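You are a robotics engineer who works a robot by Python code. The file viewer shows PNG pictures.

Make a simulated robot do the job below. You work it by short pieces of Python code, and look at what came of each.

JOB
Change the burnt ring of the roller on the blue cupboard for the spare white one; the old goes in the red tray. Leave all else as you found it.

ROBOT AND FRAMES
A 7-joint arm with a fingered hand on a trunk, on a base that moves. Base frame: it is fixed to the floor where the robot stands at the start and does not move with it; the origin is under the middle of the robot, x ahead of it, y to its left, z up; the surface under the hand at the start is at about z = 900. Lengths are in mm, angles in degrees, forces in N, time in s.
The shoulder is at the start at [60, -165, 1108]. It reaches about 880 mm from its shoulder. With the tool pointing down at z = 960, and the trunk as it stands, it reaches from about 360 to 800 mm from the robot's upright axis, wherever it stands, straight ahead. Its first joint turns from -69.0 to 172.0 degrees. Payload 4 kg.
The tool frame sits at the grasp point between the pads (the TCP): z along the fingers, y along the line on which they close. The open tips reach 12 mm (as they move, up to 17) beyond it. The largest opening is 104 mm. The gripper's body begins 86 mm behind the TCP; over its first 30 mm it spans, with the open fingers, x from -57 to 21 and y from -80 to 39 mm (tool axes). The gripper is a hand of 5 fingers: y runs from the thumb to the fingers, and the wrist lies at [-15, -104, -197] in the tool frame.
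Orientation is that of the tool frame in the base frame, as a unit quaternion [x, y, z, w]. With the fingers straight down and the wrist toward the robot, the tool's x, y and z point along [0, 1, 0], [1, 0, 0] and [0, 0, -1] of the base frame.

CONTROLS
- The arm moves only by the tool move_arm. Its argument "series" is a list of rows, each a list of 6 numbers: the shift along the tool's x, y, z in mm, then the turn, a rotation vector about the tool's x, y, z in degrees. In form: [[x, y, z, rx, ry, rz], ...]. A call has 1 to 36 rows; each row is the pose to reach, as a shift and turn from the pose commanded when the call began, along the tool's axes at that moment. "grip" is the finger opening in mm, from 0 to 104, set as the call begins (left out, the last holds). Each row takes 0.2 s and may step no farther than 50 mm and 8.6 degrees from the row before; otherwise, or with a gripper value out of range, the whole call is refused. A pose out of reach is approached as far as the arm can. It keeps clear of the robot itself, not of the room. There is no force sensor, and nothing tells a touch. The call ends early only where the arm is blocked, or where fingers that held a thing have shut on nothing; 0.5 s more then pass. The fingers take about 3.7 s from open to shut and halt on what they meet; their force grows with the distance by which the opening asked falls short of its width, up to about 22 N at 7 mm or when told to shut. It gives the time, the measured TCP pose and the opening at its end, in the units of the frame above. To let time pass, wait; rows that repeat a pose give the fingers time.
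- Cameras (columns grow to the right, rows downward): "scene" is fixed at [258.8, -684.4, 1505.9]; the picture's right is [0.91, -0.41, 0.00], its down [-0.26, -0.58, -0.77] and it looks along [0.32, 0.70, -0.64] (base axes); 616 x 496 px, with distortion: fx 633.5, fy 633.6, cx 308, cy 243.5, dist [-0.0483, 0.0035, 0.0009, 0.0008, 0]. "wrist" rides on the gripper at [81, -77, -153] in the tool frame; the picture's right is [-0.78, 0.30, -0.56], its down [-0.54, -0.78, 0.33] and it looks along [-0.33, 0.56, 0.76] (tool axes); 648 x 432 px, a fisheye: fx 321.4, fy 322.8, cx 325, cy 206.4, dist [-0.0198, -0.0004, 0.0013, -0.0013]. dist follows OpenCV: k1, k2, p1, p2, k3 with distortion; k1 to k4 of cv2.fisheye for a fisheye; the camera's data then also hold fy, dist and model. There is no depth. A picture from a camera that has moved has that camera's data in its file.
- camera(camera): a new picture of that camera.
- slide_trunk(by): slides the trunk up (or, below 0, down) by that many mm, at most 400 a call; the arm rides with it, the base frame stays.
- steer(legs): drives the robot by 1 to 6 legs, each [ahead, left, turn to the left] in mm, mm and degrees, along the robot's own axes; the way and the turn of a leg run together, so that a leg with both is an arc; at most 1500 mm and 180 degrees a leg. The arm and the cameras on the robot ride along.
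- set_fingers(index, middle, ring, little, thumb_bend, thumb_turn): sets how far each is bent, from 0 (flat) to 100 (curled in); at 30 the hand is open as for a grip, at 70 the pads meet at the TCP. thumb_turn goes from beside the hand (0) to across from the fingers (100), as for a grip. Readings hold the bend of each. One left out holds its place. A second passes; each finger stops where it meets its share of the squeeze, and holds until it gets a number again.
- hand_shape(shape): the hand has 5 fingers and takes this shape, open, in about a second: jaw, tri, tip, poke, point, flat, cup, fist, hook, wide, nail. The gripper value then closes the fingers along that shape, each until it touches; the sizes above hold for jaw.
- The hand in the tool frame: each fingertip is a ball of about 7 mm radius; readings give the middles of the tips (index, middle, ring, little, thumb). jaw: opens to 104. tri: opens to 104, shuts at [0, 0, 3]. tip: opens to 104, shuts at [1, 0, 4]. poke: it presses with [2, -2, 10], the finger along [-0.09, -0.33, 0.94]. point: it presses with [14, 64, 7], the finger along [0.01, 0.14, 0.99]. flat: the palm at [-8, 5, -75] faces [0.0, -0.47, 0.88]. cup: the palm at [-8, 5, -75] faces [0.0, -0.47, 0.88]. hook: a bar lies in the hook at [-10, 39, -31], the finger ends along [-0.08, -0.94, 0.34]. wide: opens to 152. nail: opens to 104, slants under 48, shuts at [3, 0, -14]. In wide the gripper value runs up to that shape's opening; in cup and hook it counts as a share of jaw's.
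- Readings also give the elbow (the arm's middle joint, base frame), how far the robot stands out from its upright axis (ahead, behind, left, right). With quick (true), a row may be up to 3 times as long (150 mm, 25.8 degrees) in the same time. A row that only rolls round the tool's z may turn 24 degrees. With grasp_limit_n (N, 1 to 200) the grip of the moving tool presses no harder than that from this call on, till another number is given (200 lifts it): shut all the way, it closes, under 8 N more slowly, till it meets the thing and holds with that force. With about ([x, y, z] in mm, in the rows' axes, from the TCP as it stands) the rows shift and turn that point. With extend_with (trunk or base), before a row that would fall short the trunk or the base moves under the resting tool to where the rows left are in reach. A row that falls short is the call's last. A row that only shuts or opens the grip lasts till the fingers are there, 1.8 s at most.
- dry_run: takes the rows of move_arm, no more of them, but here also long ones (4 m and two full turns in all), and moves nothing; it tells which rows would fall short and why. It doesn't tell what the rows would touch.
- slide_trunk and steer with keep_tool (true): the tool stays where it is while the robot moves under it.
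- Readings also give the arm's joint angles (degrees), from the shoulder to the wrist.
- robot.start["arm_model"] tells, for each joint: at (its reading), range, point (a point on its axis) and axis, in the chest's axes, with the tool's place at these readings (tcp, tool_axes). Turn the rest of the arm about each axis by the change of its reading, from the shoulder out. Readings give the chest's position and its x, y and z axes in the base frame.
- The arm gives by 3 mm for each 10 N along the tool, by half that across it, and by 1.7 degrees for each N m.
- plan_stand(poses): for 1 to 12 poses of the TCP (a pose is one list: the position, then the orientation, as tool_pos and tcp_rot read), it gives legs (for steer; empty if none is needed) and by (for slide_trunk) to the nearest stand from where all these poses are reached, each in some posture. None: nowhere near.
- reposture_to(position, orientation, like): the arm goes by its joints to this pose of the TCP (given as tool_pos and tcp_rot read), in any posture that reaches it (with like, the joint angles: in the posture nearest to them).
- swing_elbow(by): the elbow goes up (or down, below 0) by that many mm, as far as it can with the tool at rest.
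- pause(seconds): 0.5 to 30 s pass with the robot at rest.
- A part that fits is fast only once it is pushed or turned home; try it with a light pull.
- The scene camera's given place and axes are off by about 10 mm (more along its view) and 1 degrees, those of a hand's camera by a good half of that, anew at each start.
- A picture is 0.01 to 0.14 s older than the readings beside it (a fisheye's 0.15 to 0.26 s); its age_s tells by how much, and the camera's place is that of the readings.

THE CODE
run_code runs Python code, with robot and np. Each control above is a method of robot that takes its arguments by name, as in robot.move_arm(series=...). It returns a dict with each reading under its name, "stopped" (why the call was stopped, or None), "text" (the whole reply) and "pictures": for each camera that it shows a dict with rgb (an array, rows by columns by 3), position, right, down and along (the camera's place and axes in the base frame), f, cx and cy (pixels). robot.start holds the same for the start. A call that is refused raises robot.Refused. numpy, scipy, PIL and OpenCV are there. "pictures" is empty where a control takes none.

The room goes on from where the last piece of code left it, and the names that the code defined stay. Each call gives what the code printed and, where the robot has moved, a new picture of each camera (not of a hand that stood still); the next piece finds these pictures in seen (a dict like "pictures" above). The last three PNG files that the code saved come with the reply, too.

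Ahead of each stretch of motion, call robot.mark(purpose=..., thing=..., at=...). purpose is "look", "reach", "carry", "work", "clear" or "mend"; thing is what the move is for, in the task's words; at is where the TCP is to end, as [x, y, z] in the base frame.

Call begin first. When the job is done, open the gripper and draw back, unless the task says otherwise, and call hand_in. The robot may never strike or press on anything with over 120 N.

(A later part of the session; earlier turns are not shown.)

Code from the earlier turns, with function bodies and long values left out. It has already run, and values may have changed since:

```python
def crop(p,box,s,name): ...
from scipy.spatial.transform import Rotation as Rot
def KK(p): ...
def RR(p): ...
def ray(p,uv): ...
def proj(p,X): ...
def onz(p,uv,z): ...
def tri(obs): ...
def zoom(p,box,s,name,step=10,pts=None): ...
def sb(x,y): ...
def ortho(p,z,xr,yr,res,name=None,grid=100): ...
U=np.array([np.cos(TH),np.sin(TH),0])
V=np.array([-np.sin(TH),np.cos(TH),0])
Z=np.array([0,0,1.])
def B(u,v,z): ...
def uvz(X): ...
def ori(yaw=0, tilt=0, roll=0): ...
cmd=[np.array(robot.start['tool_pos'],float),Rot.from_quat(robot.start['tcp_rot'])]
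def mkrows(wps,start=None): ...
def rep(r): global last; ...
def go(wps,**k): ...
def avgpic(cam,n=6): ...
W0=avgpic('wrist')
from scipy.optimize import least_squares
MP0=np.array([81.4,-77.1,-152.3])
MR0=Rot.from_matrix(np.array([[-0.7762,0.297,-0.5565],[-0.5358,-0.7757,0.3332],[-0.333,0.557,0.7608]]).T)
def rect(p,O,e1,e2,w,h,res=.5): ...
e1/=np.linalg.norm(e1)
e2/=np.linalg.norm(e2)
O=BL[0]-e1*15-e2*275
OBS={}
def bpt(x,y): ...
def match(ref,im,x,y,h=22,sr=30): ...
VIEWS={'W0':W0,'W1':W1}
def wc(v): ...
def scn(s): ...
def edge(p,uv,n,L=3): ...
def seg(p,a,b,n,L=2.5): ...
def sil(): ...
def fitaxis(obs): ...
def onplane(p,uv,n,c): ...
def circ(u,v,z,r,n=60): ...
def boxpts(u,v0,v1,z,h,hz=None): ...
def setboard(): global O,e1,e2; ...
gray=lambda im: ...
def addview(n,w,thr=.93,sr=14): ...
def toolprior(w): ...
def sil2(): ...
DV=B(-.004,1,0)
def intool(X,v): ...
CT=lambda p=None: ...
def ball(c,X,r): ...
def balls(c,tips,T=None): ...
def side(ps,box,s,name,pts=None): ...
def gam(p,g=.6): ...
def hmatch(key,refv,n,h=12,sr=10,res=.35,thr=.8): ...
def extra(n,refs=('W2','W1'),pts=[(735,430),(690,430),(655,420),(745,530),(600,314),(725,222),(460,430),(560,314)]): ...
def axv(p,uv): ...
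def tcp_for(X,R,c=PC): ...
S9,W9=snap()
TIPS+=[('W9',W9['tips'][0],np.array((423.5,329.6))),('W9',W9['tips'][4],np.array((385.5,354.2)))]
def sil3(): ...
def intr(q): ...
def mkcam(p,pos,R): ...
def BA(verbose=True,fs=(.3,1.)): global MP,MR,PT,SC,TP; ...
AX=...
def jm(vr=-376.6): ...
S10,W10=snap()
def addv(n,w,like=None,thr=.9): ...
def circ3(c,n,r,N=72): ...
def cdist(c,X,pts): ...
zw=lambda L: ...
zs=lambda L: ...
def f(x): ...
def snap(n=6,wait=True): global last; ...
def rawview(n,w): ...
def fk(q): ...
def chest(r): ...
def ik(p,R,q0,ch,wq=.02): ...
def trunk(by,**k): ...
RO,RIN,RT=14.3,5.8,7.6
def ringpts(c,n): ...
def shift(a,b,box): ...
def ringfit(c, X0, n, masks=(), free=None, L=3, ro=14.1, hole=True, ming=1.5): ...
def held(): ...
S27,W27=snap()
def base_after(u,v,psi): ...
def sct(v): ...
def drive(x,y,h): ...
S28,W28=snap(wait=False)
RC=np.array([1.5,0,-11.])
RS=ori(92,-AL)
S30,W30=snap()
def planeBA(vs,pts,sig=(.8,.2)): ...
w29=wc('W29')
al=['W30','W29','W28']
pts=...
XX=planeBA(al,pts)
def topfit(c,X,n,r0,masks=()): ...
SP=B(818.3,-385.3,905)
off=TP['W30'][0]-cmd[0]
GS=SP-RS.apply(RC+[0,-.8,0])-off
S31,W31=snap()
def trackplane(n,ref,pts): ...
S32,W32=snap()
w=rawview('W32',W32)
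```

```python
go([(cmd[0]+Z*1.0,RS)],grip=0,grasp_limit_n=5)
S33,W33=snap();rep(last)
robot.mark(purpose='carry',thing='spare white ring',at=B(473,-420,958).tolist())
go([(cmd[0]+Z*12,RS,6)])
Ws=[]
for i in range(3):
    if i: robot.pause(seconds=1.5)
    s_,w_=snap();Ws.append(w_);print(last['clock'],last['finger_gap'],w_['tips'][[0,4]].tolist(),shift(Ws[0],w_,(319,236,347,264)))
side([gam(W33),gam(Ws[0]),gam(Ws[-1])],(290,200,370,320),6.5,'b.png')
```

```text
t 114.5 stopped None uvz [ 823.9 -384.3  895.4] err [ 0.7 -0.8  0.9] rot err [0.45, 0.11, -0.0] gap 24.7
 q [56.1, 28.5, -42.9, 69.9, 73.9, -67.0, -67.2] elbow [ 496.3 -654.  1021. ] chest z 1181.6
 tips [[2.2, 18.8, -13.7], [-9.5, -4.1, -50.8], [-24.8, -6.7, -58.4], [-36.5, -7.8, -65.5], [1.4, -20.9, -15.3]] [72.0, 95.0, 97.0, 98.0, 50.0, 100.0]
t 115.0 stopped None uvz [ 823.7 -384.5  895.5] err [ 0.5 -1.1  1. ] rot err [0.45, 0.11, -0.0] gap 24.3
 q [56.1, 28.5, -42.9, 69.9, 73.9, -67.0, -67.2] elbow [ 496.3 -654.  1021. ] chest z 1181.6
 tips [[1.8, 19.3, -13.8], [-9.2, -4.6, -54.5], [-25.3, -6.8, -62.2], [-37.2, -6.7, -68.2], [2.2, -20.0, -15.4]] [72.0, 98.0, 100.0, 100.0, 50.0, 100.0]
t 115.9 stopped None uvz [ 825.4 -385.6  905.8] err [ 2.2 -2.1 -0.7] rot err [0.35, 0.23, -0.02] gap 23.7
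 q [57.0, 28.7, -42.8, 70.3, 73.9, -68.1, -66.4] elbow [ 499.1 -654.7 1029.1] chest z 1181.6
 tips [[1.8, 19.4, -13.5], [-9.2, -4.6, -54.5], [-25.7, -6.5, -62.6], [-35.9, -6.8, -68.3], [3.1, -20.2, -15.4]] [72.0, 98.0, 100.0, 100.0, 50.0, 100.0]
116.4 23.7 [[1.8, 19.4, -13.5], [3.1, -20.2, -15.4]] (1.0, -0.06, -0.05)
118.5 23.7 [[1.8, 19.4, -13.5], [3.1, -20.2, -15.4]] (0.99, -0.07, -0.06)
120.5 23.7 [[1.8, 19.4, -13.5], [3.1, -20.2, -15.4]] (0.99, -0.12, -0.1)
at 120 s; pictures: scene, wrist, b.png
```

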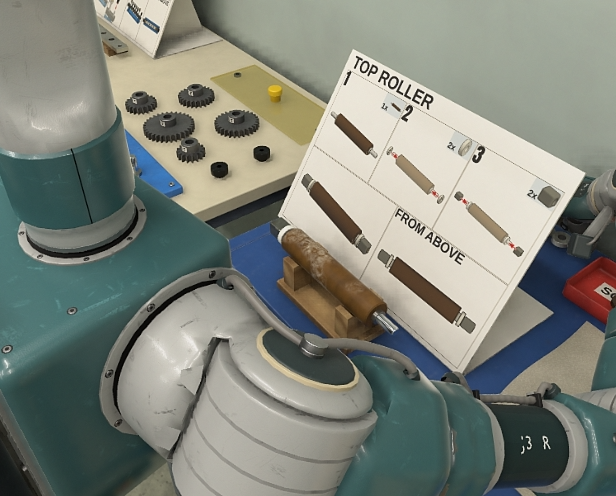

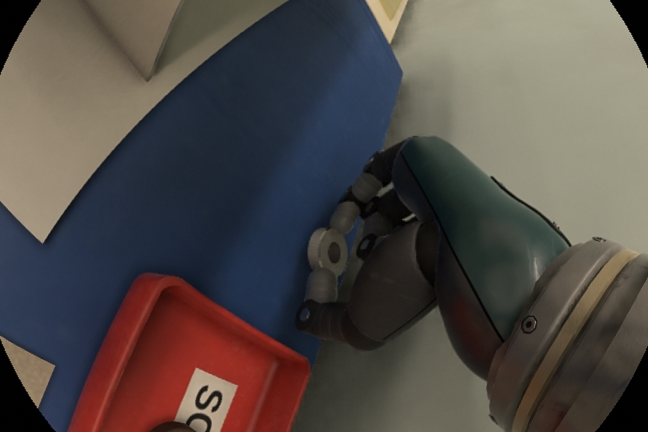

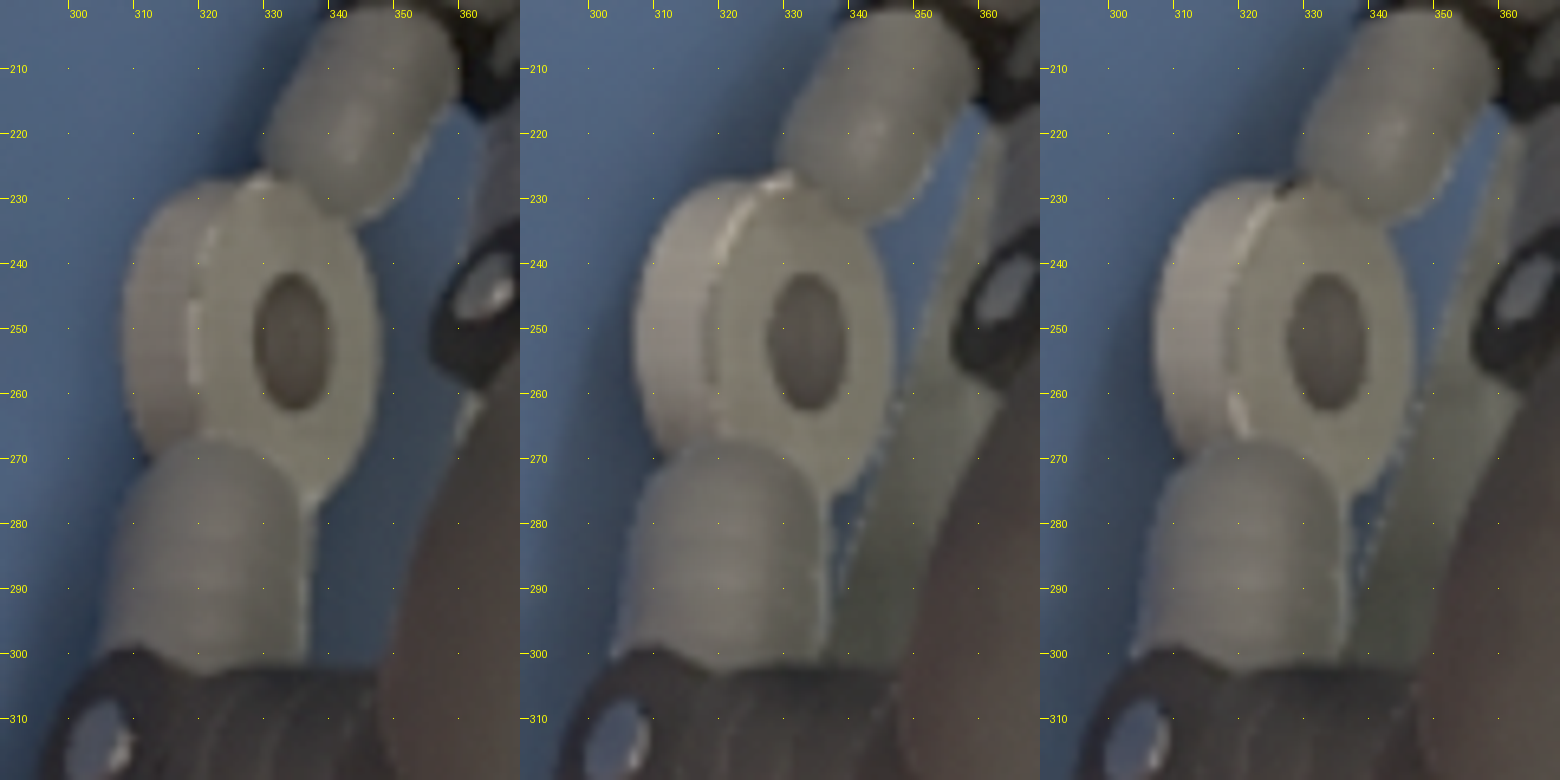

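```python
WSP=Ws[-1]
path=[(B(815,-388,940),RS,12),(B(795,-450,965),ori(90,-20),18),(B(775,-560,990),ori(72,-10),20,6),(B(738,-665,1020),ori(22.6,20),20,6)]
print(robot.dry_run(series=mkrows(path)[0])['text'])
go(path)
if held(): drive(0,0,0)
S34,W34=snap()
print(shift(WSP,W34,(319,236,347,264)))
side([gam(WSP),gam(W34)],(290,200,370,320),6.5,'b.png')
```

```text
every row is in reach
fingertips at the last pose, as now bent (base frame): [[883.0, -480.0, 1032.0], [878.0, -514.0, 1068.0], [886.0, -529.0, 1068.0], [892.0, -539.0, 1070.0], [851.0, -502.0, 1034.0]]
t 126.0 stopped None uvz [ 738.2 -666.3 1019.3] err [ 0.2 -1.3 -0.7] rot err [0.06, 0.08, -0.09] gap 23.7
 q [43.6, 67.5, -22.9, 86.0, 92.0, -74.9, 0.6] elbow [ 373.  -840.6 1095.4] chest z 1181.3
 tips [[1.8, 19.4, -13.5], [-9.2, -4.6, -54.5], [-25.2, -6.2, -61.3], [-36.4, -7.2, -67.2], [3.1, -20.2, -15.4]] [72.0, 98.0, 99.0, 100.0, 50.0, 100.0]
gap 23.7
t 128.9 stopped None uvz [ 465.  -495.6 1018.5] err [0. 0. 0.] rot err [0.0, 0.0, 0.0] gap 23.7
 q [43.6, 67.5, -22.9, 86.1, 91.9, -74.9, 0.7] elbow [  67.4 -514.3 1094. ] chest z 1181.2
 tips [[1.8, 19.4, -13.5], [-9.2, -4.6, -54.5], [-25.2, -6.2, -61.3], [-36.4, -7.2, -67.2], [3.1, -20.2, -15.4]] [72.0, 98.0, 99.0, 100.0, 50.0, 100.0]
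[2.3, -12.3, -0.0] [   2.6  -18.4 1181.2]
(0.83, 0.2, -0.47)
at 129 s; pictures: scene, wrist, b.png
```

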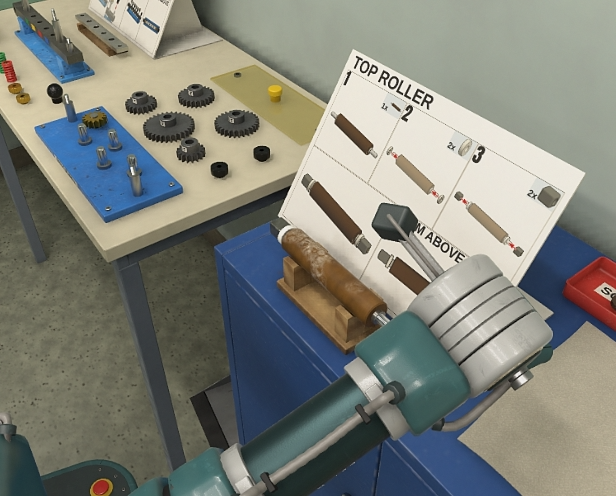

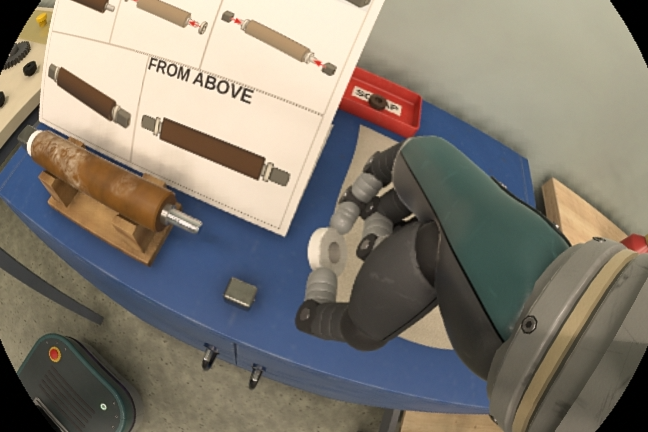

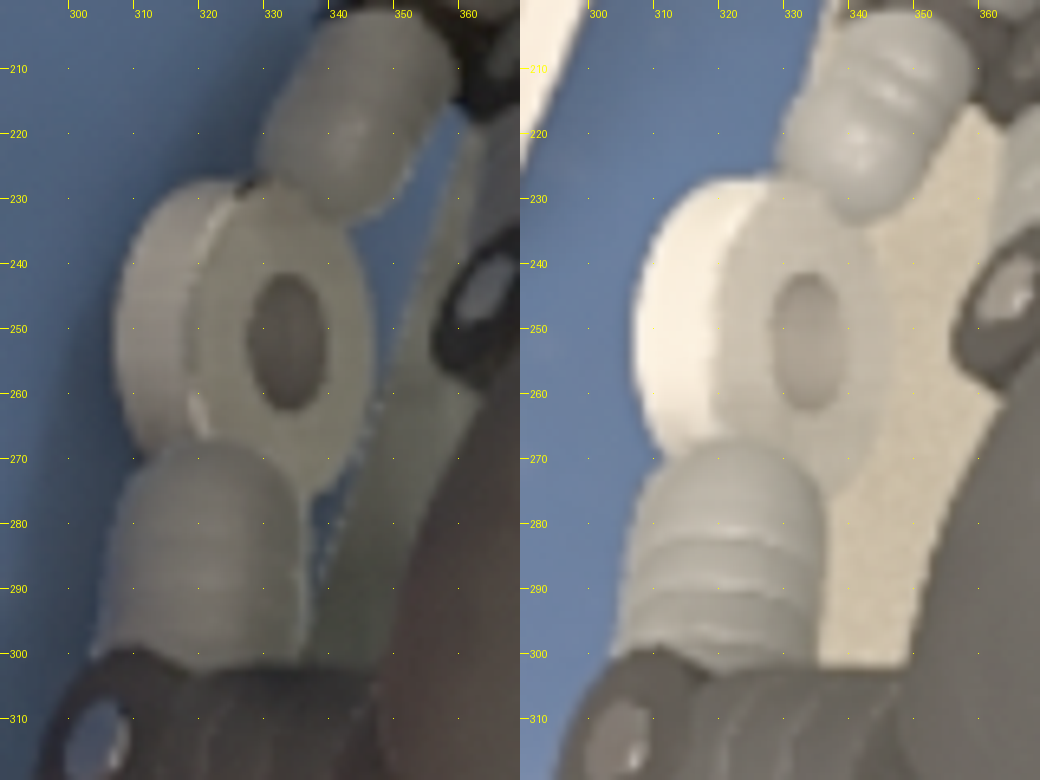

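```python
addv('W34',W34,'W2')
NA=TP['W32'][1].inv().apply(-Z);print('axis in tool',np.round(NA,3).tolist())
X0=np.array([1.2,-.6,-10.1])-NA*RT/2
for p in (W33,WSP,W34):
    X,r,e=topfit(CT(p),X0,NA,5.8);print(X+NA*RT/2,r,e)
RCs=np.array([1.5,-.4,-9.9])
RI=ori(.25,68);RI=Rot.align_vectors([DV/np.linalg.norm(DV)],[RI.apply(NA)])[0]*RI
dR=TP['W34'][1]*cmd[1].inv();off=TP['W34'][0]-cmd[0]
PRE=B(473.3,-419,958.3)-RI.apply(RCs)-off;RIc=dR.inv()*RI
path=[(B(472,-452,975),ori(0,55),14,6),(PRE-12*DV,RIc,10,5),(PRE,RIc,5)]
print(robot.dry_run(series=mkrows(path+[(PRE+42*DV,RIc)])[0])['text'])
go(path)
S35,W35=snap();addv('W35',W35,'W12')
side([gam(W35)],(250,200,370,320),7,'b.png',[np.vstack([proj(wc('W35'),jm()[:36]),proj(CT(),ringpts(RCs,-NA))])])
T=TP['W35'];side([gam(S35)],(360,295,440,365),12,'a.png',[proj(SC,np.vstack([jm()[:36],T[0]+T[1].apply(ringpts(RCs,-NA))]))])
```

```text
W34 17 rms px 0.11 true [ 463.7 -495.4 1018.2] true-cmd [-1.3  0.2 -0.3] [ 0.  -0.2 -0. ]
axis in tool [0.373, -0.009, 0.928]
[  1.7  -0.6 -10.3] 6.12 0.17
[  2.3  -1.1 -10.5] 6.08 0.2
[  2.2  -1.  -10.5] 6.13 0.26
every row is in reach
fingertips at the last pose, as now bent (base frame): [[565.0, -263.0, 961.0], [552.0, -310.0, 966.0], [552.0, -322.0, 954.0], [553.0, -331.0, 946.0], [527.0, -273.0, 962.0]]
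t 132.6 stopped None uvz [ 474.  -408.9  954.1] err [-1.   1.7  0.6] rot err [-0.1, 0.08, 0.15] gap 23.7
 q [25.8, 52.4, -12.0, 71.9, 121.9, -73.3, -2.2] elbow [  71.2 -471.2  999.3] chest z 1181.1
 tips [[1.8, 19.4, -13.5], [-9.2, -4.6, -54.5], [-25.2, -6.2, -61.3], [-36.4, -7.2, -67.2], [3.1, -20.2, -15.4]] [72.0, 98.0, 99.0, 100.0, 50.0, 100.0]
W35 20 rms px 0.03 true [ 473.3 -410.3  954.1] true-cmd [-1.7  0.2  0.6] [-0.2 -0.   0. ]
at 133 s; pictures: scene, wrist, b.png, a.png
```

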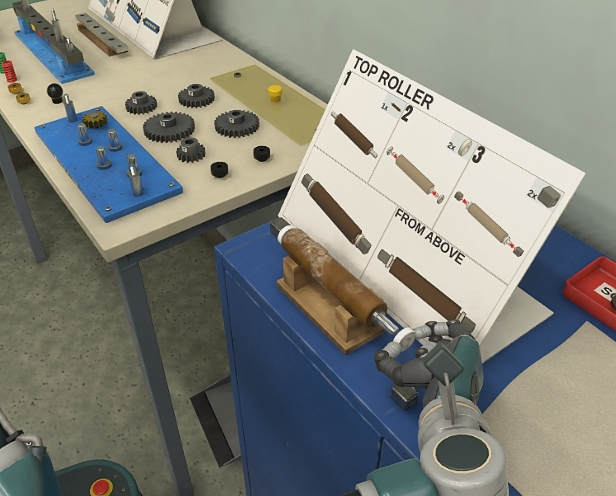

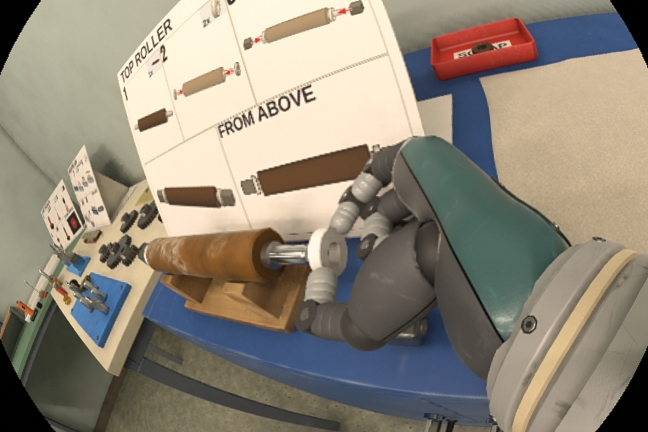

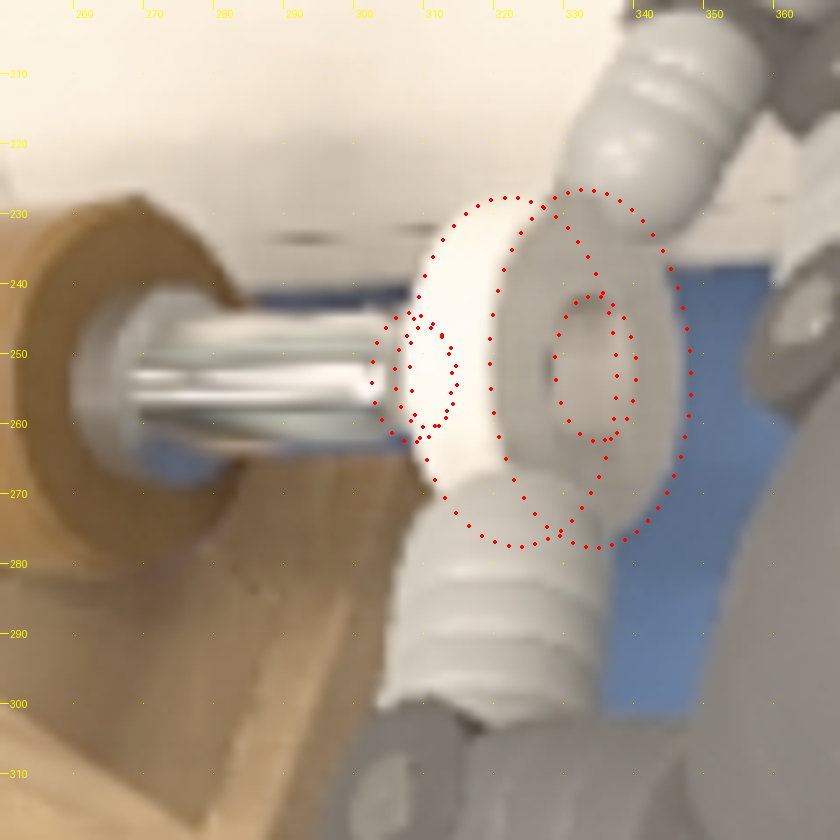

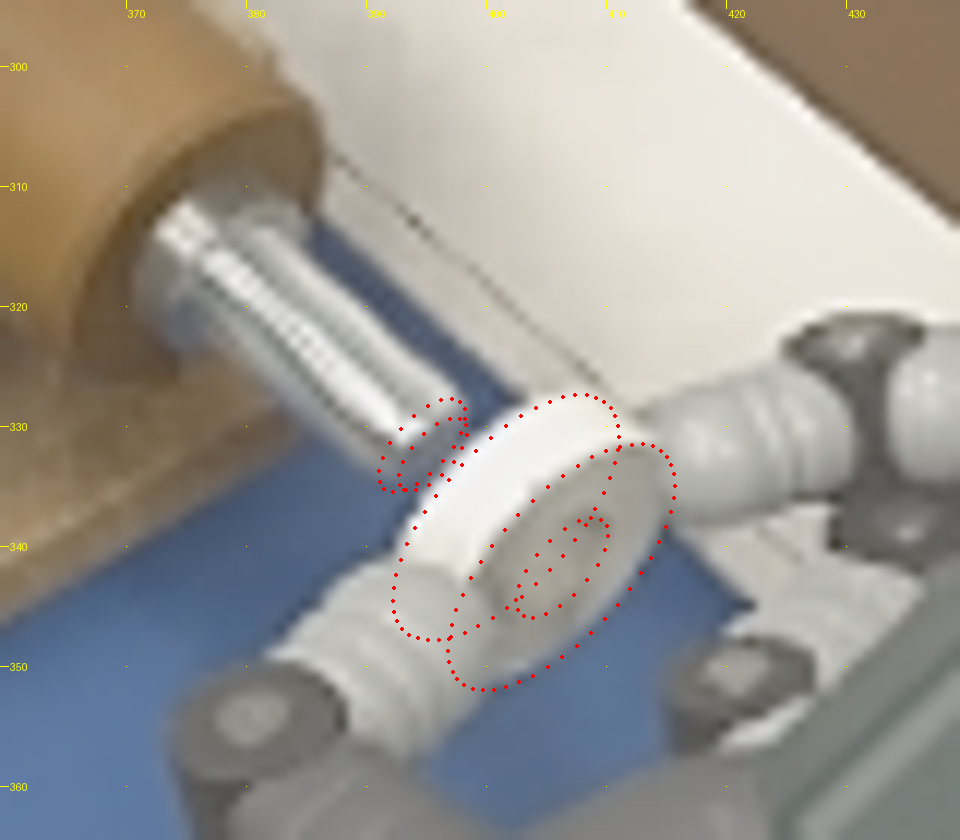

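```python
ALLV=dict(VIEWS);ALLTP=dict(TP)
keep=['W0','W1','W2','W6','W9','W10','W12','W27','W34','W35']
VIEWS={k:ALLV[k] for k in keep}
nb=np.cross(e1,e2);ref=gray(rect(scn(S28),O,e1,e2,400,290))
for n in keep:
    c=wc(n);im=gray(rect(c,O,e1,e2,400,290));m=0
    for k in [k for k in OBS if k[0]=='b']:
        X=onplane(SC,OBS[k]['S'],nb,nb@O);fx,fy=(X-O)@e1*2,(X-O)@e2*2;x,y=int(round(fx)),int(round(fy))
        if y<23 or k in('bx655_420','bx745_530'): continue
        s,a,b=match(ref,im,x,y,sr=6)
        if s>.94: OBS[k][n]=proj(c,bpt(a+fx-x,b+fy-y))[0];m+=1
        else: OBS[k].pop(n,None)
    print(n,m,end='; ')
for n in ('W10','W12','W35'):
    for k in ('standR','standL','postR','postL','postLb','postRb','cloth2','foot'): hmatch(k,'W9',n,h=16,thr=.96)
for n in ('W27','W34'):
    for k in ('standR','postR','postRb'): hmatch(k,'W6',n,h=14,thr=.93)
    for k in ('cloth','BRc'): hmatch(k,'W1',n,h=14,thr=.93)
    hmatch('cloth2','W9',n,h=16,thr=.93)
TIPS=[t for t in TIPS if t[0]!='W9']+[('W10',W10['tips'][0],np.array((400.6,307))),('W10',W10['tips'][4],np.array((362.3,330.3)))]
side([gam(W27)],(90,135,160,205),10,'a.png',[proj(wc('W27'),jm()[:36])]);side([gam(W34)],(145,185,215,255),10,'b.png',[proj(wc('W34'),jm()[:36])])
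```

```text
W0 15; W1 14; W2 12; W6 3; W9 22; W10 19; W12 22; W27 12; W34 17; W35 19; standR W10 0.98 -0.4 0.5
standL W10 0.99 -0.4 -0.3
postR W10 0.99 -0.1 0.0
postL W10 0.98 -0.2 -0.0
postLb W10 0.98 0.1 -0.1
postRb W10 0.88 -1.3 -0.8
cloth2 W10 0.99 -0.1 0.1
foot W10 0.99 -0.2 0.2
standR W12 0.99 0.1 0.0
standL W12 0.98 -0.6 -0.1
postR W12 0.98 0.1 -0.0
postL W12 0.99 0.0 -0.3
postLb W12 0.97 0.1 0.0
postRb W12 0.98 0.0 0.5
cloth2 W12 0.99 -0.1 -0.1
foot W12 1.0 -0.2 -0.1
standR W35 0.99 0.2 0.0
standL W35 0.99 -0.4 0.0
postR W35 0.99 -0.2 0.0
postL W35 0.98 -0.3 -0.6
postLb W35 0.98 -0.0 -0.4
postRb W35 0.97 -0.0 0.4
cloth2 W35 1.0 -0.4 -0.4
foot W35 1.0 -0.3 -0.2
standR W27 0.98 0.4 0.1
postR W27 0.91 2.7 0.5
postRb W27 0.82 -0.4 2.4
cloth W27 0.99 0.6 0.3
BRc W27 0.99 0.3 2.8
cloth2 W27 0.99 2.2 1.2
standR W34 0.98 0.5 0.4
postR W34 0.92 3.1 0.6
postRb W34 0.86 -0.5 2.5
cloth W34 0.0 0.0 0.0
BRc W34 0.98 0.3 3.2
cloth2 W34 0.99 1.8 1.2
at 133 s; pictures: a.png, b.png
```

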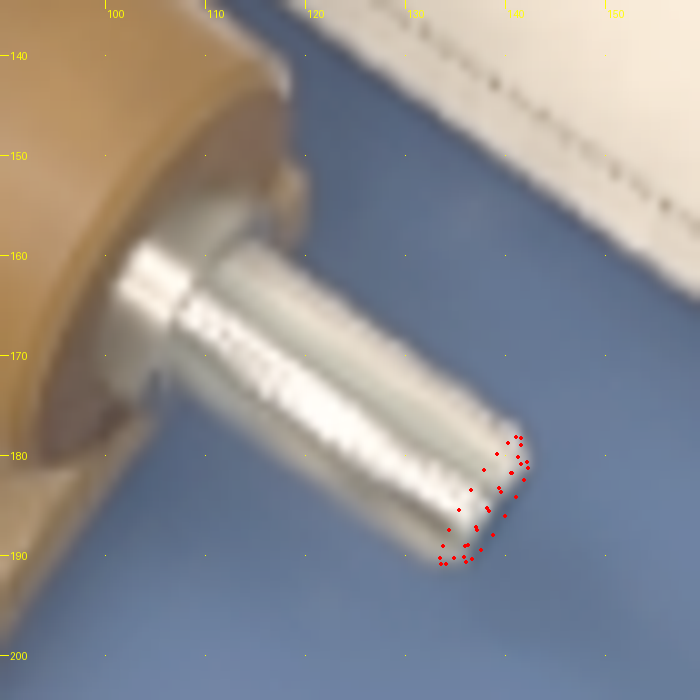

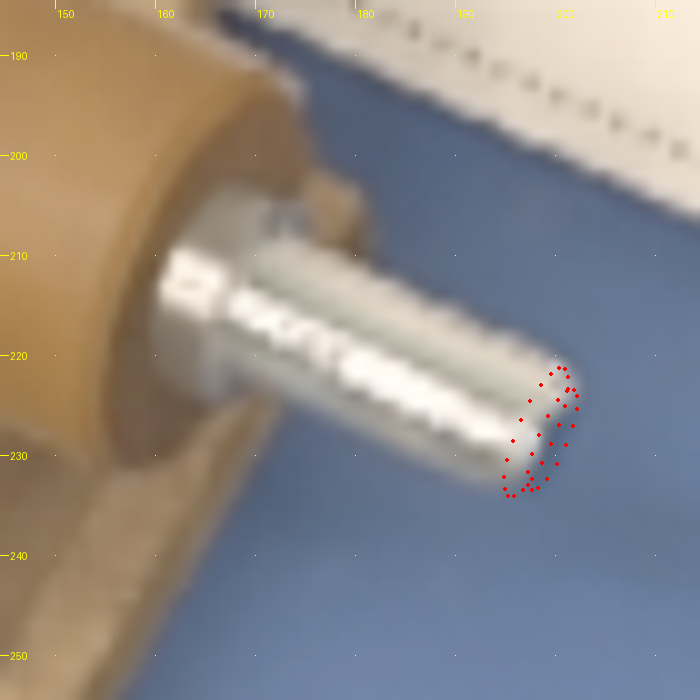

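```python
def toolprior(w):
    Rc=Rot.from_matrix(RR(w))*MR0.inv(); pc=w['position']-Rc.apply(MP0)
    return .55*w['tp']+.45*pc, Rot.concatenate([w['tr'],Rc]).mean()
SIG={k:(.8,.2) for k in keep};SIG['W9']=(3,1.5);SIG['W1']=(1.5,.4)
BA(fs=(.1,.3))
def fitaxis2():
    obs=[]
    for n in keep+['S']:
        c=scn(S28) if n=='S' else wc(n)
        for v0,v1,r in ((-368,-230,18.),(-401,-388,5.5)):
            if r<10 and n in('W0','W1','W2','W12'): continue
            for v in np.linspace(v0,v1,24 if r>10 else 7):
                a=B(AX[0]-.0045*(v+380),v,AX[1]);d=a-c['position'];d-=V*(d@V);D=np.linalg.norm(d);d/=D;s_=np.cross(d,V)
                for sg in(-1,1):
                    X=a+r*(sg*s_*np.sqrt(1-(r/D)**2)-d*r/D);p=proj(c,X)[0];t=proj(c,X+V)[0]-p
                    if not(20<p[0]<600 and 8<p[1]<420): continue
                    e,g=edge(c,p,(-t[1],t[0]),2.5)
                    if g>12 and np.linalg.norm(e-p)<2.3: obs.append((n,ray(c,e),r,sg))
    def res(x):
        a=B(x[0],-380,x[1]);d=B(x[2],1,x[3]);o=[]
        for n,(c,r_),r,sg in obs:
            nn=np.cross(d,r_);nn/=np.linalg.norm(nn);o.append(abs(nn@(a-c))-(x[4] if r>10 else x[5]))
        return np.array(o)
    s=least_squares(res,[473,958,0,0,18,5.5],loss='cauchy',f_scale=.3);print(np.round(s.x,4).tolist())
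    for n in keep+['S']: print(n,[round(float(np.median([f for f,o in zip(s.fun,obs) if o[0]==n and o[3]==sg and o[2]==r] or [9])),2) for r in (18.,5.5) for sg in(-1,1)])
    return s.x
A2=fitaxis2()
X,r,e=topfit(CT(W35),X0,NA,5.8);RCs=X+NA*RT/2;print('in hand',RCs,r,e)
T=TP['W35'];print('hand',uvz(T[0]),'ring',uvz(T[0]+T[1].apply(RCs)),'axis',np.round(uvz(T[1].apply(NA)),3).tolist())
Xs,r,e=topfit(scn(S35),T[0]+T[1].apply(X),V,14.3);print('scene',uvz(Xs),r,e,uvz(T[0]+T[1].apply(X)))
```

```text
rms 0.42129308870917426 max 2.9695722636279243
{'S': [8.28, -9.8, -3.1, -0.64, 0.23, 0.96], 'M': [-3.53, -4.78, -2.26, -0.03, -0.17, -0.03], 'W0': [0.5, -0.47, 0.04, 0.08, 0.12, 0.07], 'W1': [0.37, 0.82, -0.53, 0.02, -0.02, 0.01], 'W2': [-0.08, 0.88, -0.77, 0.08, -0.09, 0.02], 'W6': [0.22, 0.55, 0.15, 0.07, 0.05, 0.03], 'W9': [-1.44, -1.92, 0.71, -1.44, -0.39, -0.11], 'W10': [-0.18, -0.5, 0.53, -0.2, -0.36, 0.03], 'W12': [0.05, -0.31, -0.15, -0.05, 0.02, -0.11], 'W27': [-0.09, 0.04, 0.28, -0.04, 0.0, -0.0], 'W34': [-0.87, 0.18, 0.15, 0.06, 0.04, -0.01], 'W35': [0.29, -0.31, -0.16, -0.03, 0.11, 0.0], 'f': [-0.04, 0.03, 0.12, 0.01, 0.03, -0.01]}
{'standR': [438.1, -359.5, 909.5], 'standL': [437.3, -211.1, 910.9], 'postR': [444.7, -352.0, 952.9], 'postL': [443.2, -243.3, 954.1], 'postLb': [444.2, -242.2, 911.6], 'cloth': [464.3, -521.3, 900.8], 'BRc': [523.5, -466.1, 903.0], 'postRb': [444.9, -352.5, 912.1], 'cloth2': [726.2, -499.2, 901.2], 'foot': [699.7, -466.5, 903.7], 'label': [803.9, -470.7, 904.0], 'jtip': [472.6, -404.2, 959.4]}
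[473.2836, 957.7391, -0.0079, 0.0006, 18.1268, 5.581]
W0 [0.11, 0.2, 9.0, 9.0]
W1 [-0.04, 0.13, 9.0, 9.0]
W2 [-0.43, -0.49, 9.0, 9.0]
W6 [-0.68, 0.39, -1.37, -0.75]
W9 [0.16, -0.17, -0.14, -0.17]
W10 [-0.06, -0.03, -0.39, -0.02]
W12 [0.23, -0.18, 9.0, 9.0]
W27 [0.2, -0.03, 0.18, 0.16]
W34 [0.25, 0.02, 9.0, 0.21]
W35 [0.05, -0.2, -0.42, 0.34]
S [-0.17, -0.36, -0.83, 0.51]
in hand [  2.4  -0.8 -10.6] 5.77 0.55
hand [ 473.8 -409.4  953.5] ring [ 473.1 -418.3  959.7] axis [-0.007, 1.0, -0.003]
scene [ 472.5 -422.1  960.1] 14.04 0.78 [ 473.1 -422.1  959.8]
at 133 s; pictures: none, as the robot has not moved
```

```python
setboard()
DV=B(-.006,1,0)
def axis_at(v): return B(473.1-.006*(v+404),v,958.5)
def ringpos(n): T=TP[n];return T[0]+T[1].apply(RCs)
robot.mark(purpose='work',thing='spare white ring',at=(cmd[0]+38*DV).tolist())
off=ringpos('W35')-cmd[0]
go([(axis_at(-411)-off,RIc,2.5),(axis_at(-405.3)-off,RIc,1.5)])
S36,W36=snap();addv('W36',W36,'W35');print(uvz(ringpos('W36')),shift(W35,W36,(312,236,340,264)))
side([gam(W35,.9),gam(W36,.9)],(270,205,370,305),8,'b.png');side([S35,S36],(360,295,430,365),10,'a.png')
```

```text
board n [0.866, 0.005, -0.5] BR [ 522.6 -466.1  903.5] TR [ 658.6 -465.3 1139.1]
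t 134.7 stopped None uvz [ 473.9 -397.6  953.7] err [-1.1 -0.   1.4] rot err [-0.1, 0.08, 0.15] gap 23.8
 q [24.6, 53.1, -13.0, 74.8, 122.7, -70.8, -1.4] elbow [  68.2 -471.9  998.4] chest z 1181.2
 tips [[2.3, 18.7, -13.9], [-9.2, -4.6, -54.5], [-25.2, -6.2, -61.3], [-36.4, -7.2, -67.2], [2.3, -19.5, -15.0]] [72.0, 98.0, 99.0, 100.0, 50.0, 100.0]
W36 26 rms px 0.07 true [ 473.4 -397.3  952.8] true-cmd [-1.6  0.3  0.5] [-0.1  0.2  0.2]
[ 472.6 -406.2  959. ] (0.99, 3.93, 0.97)
at 135 s; pictures: scene, wrist, b.png, a.png
```

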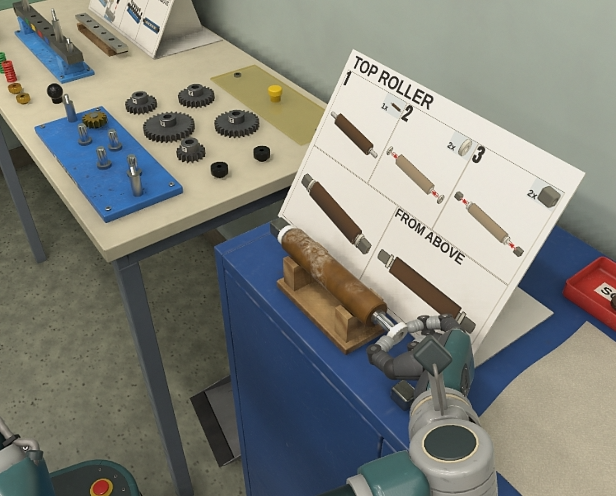

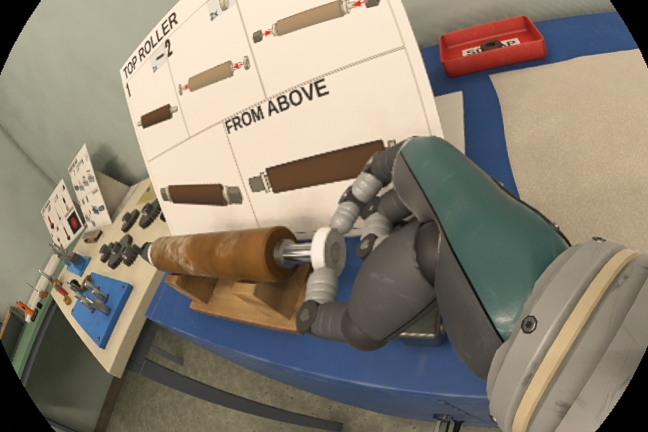

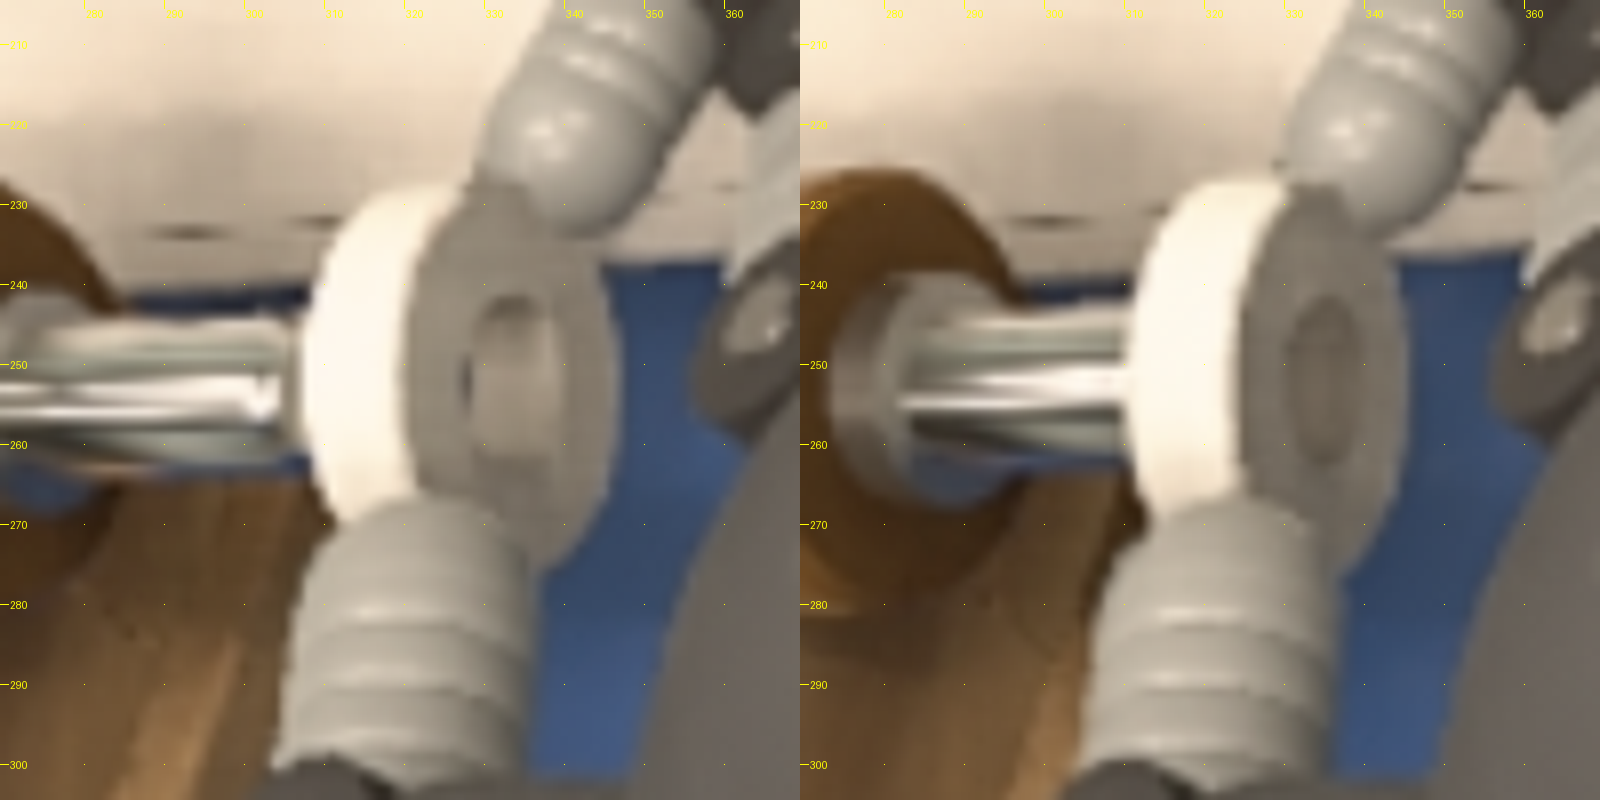

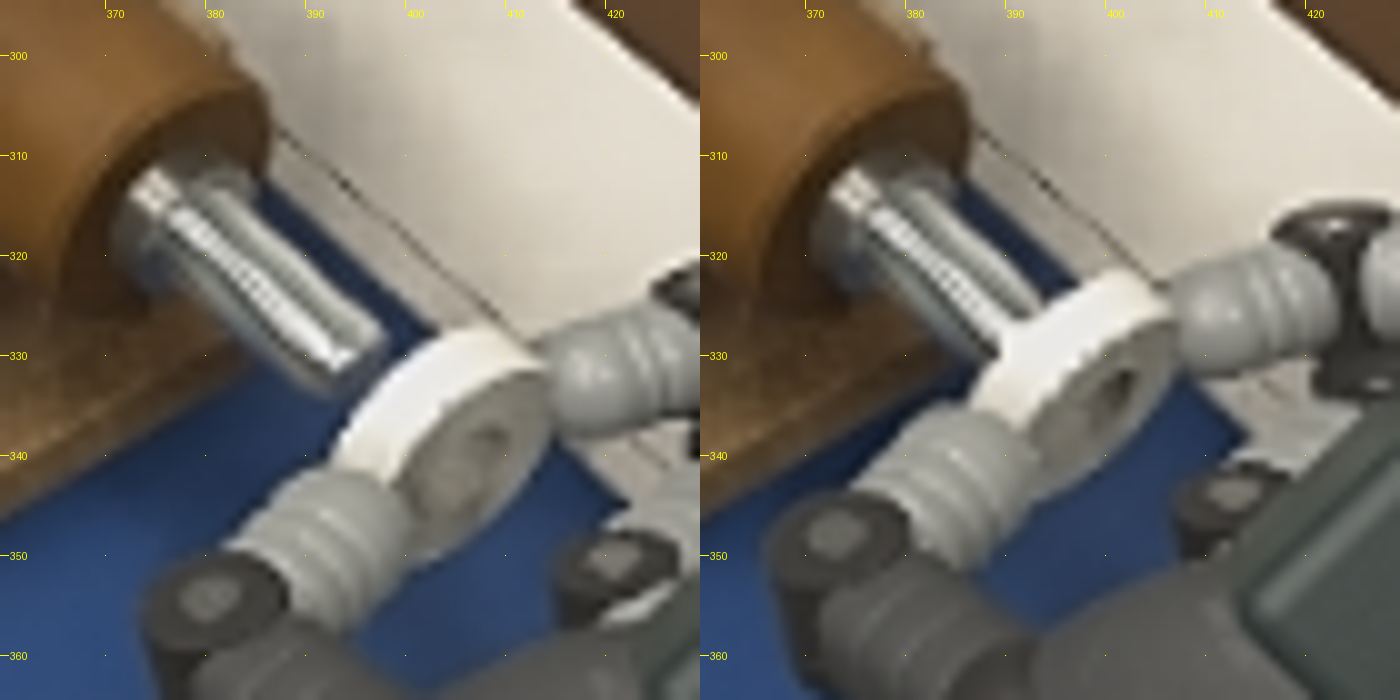

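```python
def posefit(p,X0,n0,rows=(234,264),L=3):
    # top-rim edges (both faces) and far rim, in the tool frame; tilt about y and shift along the axis and y
    c=CT(p);x=np.zeros(4);y=np.array([0,1.,0])
    def model(x):
        n=Rot.from_rotvec(y*np.radians(x[0])+np.cross(y,n0)*np.radians(x[3])).apply(n0);X=X0+n0*x[1]+y*x[2];return X,n
    for it in range(3):
        X,n=model(x);E=[]
        for s_,r,sd in ((1,14.3,-1),(-1,14.3,-1),(-1,14.1,1),(-1,5.9,0)):
            Q=circ3(X+n*s_*RT/2,n,r,72 if r>10 else 30);q=proj(c,Q);q0=q.mean(0)
            pts=[edge(c,a,(a-q0)*[3,1],L if it==0 else 1.5)[0] for a in q if (r<10 or (rows[0]<a[1]<rows[1] and np.sign(a[0]-q0[0])==sd and (sd<0 or a[1]>239)))]
            E.append((s_,r,pts))
        def f(x):
            X,n=model(x);return np.concatenate([cdist(c,circ3(X+n*s_*RT/2,n,r),pts) for s_,r,pts in E])
        s=least_squares(f,x+1e-3,loss='soft_l1',f_scale=.4);x=s.x
    return np.round(x,2).tolist(),round(float(np.std(s.fun)),2)
print(posefit(W35,RCs,NA));print(posefit(W36,RCs,NA,L=4.5))
```

```text
([1.41, 0.06, -0.01, 0.06], 0.42)
([8.23, -0.55, -0.18, 2.03], 0.39)
at 135 s; pictures: none, as the robot has not moved
```

```python
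def axis_at(v): return B(471.9-.006*(v+404),v,960.5)
RIc2=Rot.from_rotvec(-5*U-1*Z,degrees=True)*RIc
off=ringpos('W36')-(cmd[0]+cmd[1].apply(RCs))
def at(v,R=None): R=R or RIc2;return axis_at(v)-off-R.apply(RCs)
go([(at(-406.5),RIc2,1,2),(at(-402.5),RIc2,1.4)])
S37,W37=snap();addv('W37',W37,'W35');print(uvz(ringpos('W37')));print(posefit(W37,RCs,NA,L=4.5))
side([gam(W36,.9),gam(W37,.9)],(270,205,370,305),8,'b.png');side([S36,S37],(360,295,430,365),10,'a.png')
```

```text
t 137.4 stopped None uvz [ 474.3 -393.6  953. ] err [-0.2  0.8  0. ] rot err [0.03, 0.06, -0.19] gap 23.6
 q [23.6, 55.1, -13.3, 79.3, 119.3, -67.1, 0.4] elbow [  61.1 -478.9 1007.7] chest z 1181.2
 tips [[2.2, 17.9, -14.1], [-8.8, -3.3, -53.6], [-24.8, -6.1, -62.3], [-37.4, -6.9, -66.7], [2.9, -20.8, -14.3]] [72.0, 97.0, 99.0, 100.0, 50.0, 100.0]
W37 25 rms px 0.17 true [ 474.  -393.7  952.6] true-cmd [-0.5  0.8 -0.4] [ 0.   0.2 -0.1]
[ 473.  -402.   959.5]
([8.32, 0.45, -0.61, 0.9], 0.59)
at 138 s; pictures: scene, wrist, b.png, a.png
```

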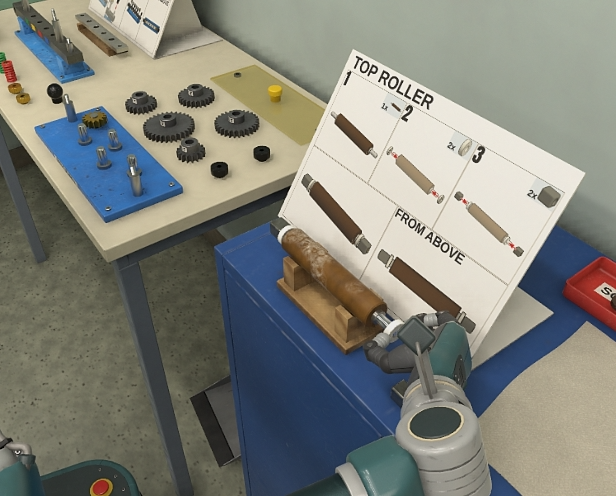

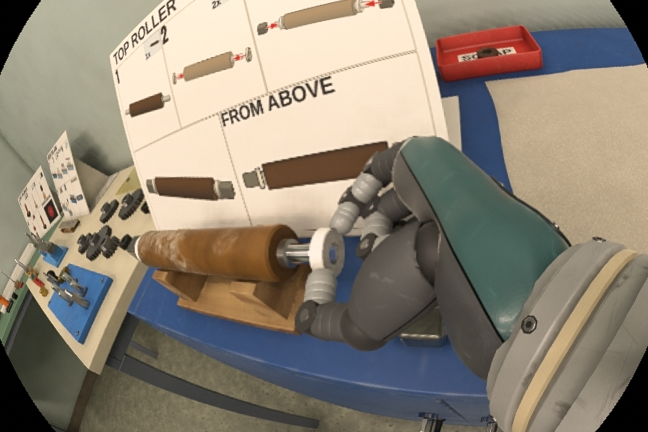

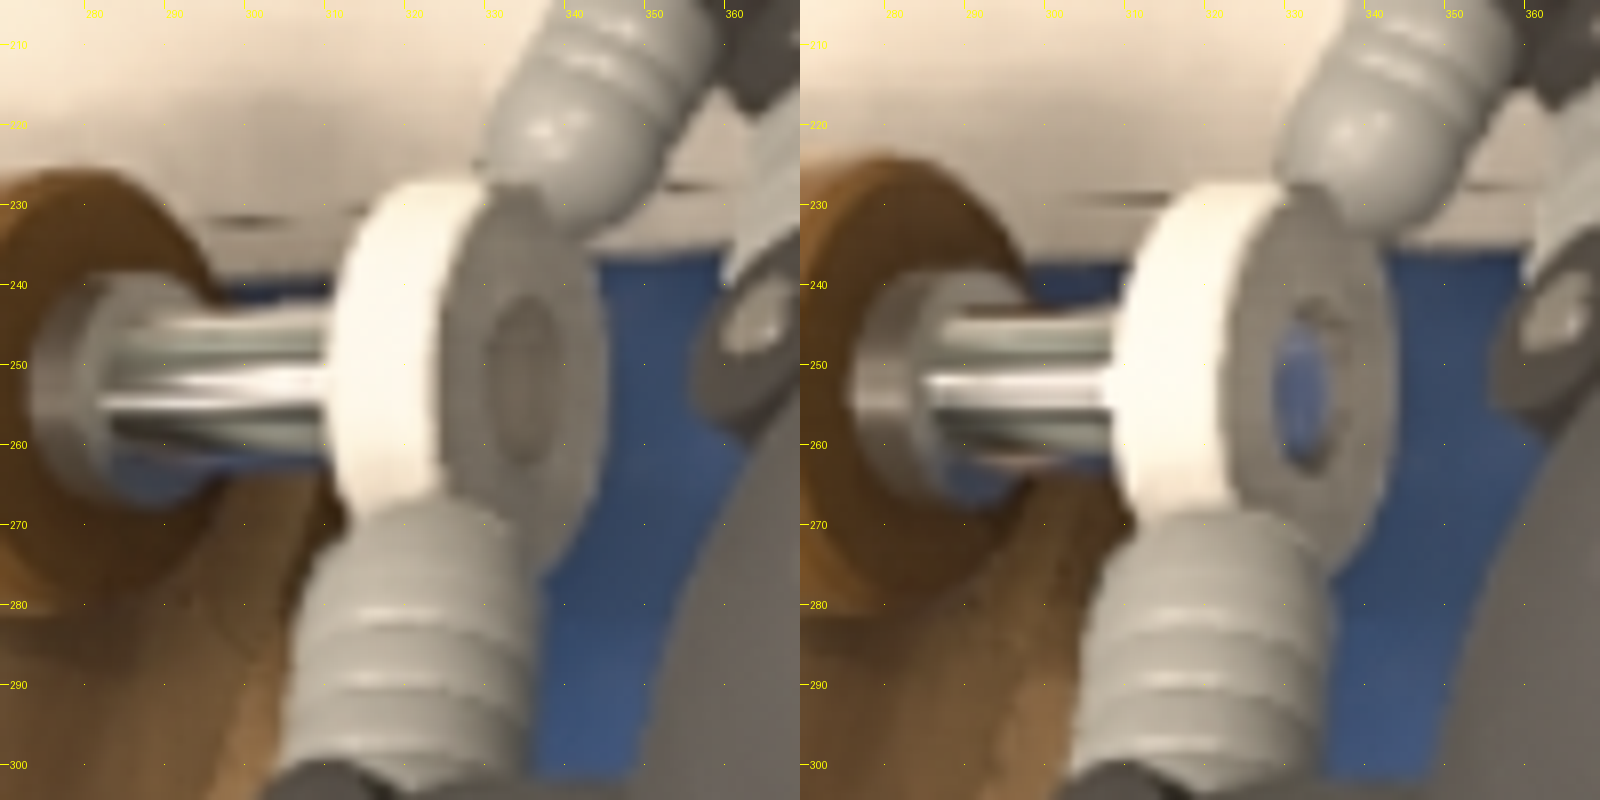

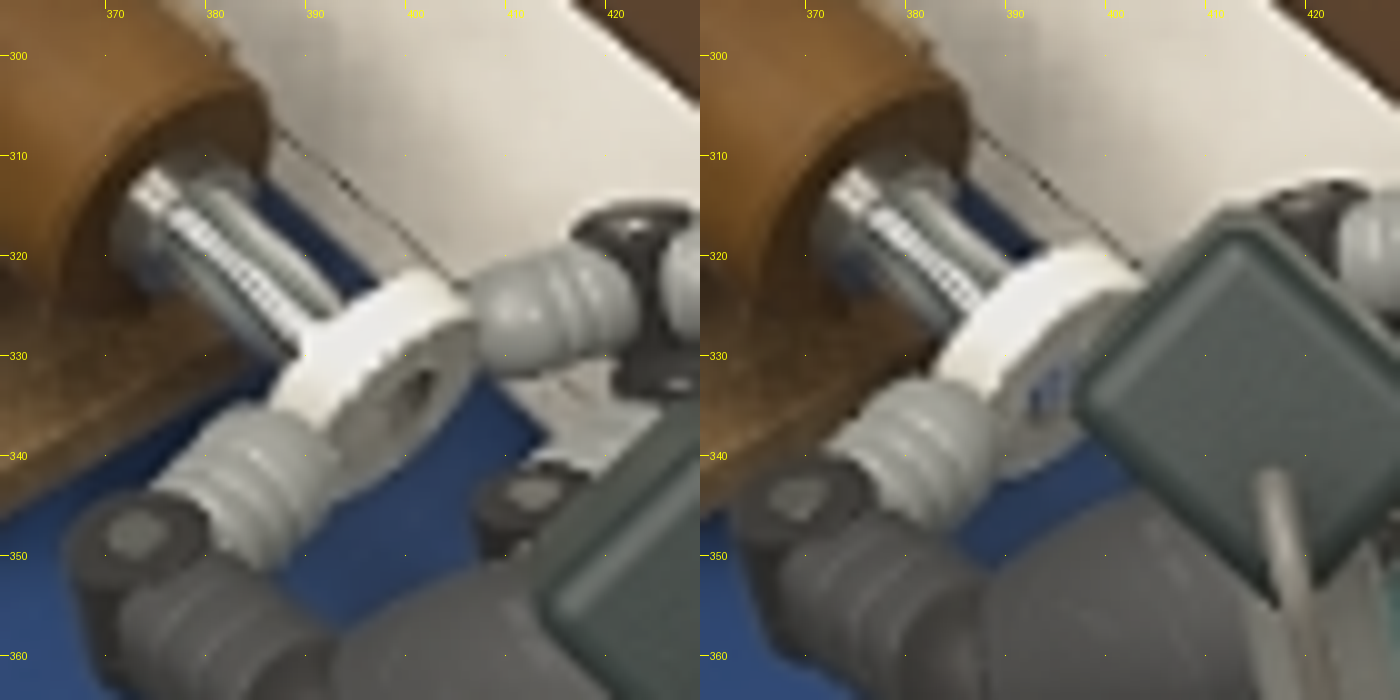

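```python
off=off+B(.5,0,-.3)
go([(at(-396),RIc2,2.2),(at(-380.8),RIc2,2.6)])
S38,W38=snap();addv('W38',W38,'W35');print(uvz(ringpos('W38')))
side([gam(W10,.9),gam(W38,.9)],(270,205,370,305),8,'b.png');side([S9,S38],(345,280,415,350),10,'a.png')
```

```text
t 140.2 stopped None uvz [ 473.6 -376.8  952.7] err [-0.2 -4.  -0.6] rot err [-0.08, 0.05, -0.31] gap 23.2
 q [21.5, 55.2, -13.2, 83.8, 118.3, -64.0, 2.8] elbow [  53.9 -477.9 1005. ] chest z 1179.7
 tips [[3.1, 17.8, -13.9], [-9.3, -2.9, -55.2], [-24.6, -6.0, -60.7], [-35.7, -7.1, -66.5], [2.9, -20.9, -14.9]] [72.0, 98.0, 99.0, 100.0, 50.0, 100.0]
W38 23 rms px 0.21 true [ 473.4 -374.7  952.8] true-cmd [-0.4 -1.9 -0.5] [-0.   0.2 -0.4]
[ 472.4 -383.   959.8]
at 141 s; pictures: scene, wrist, b.png, a.png
```

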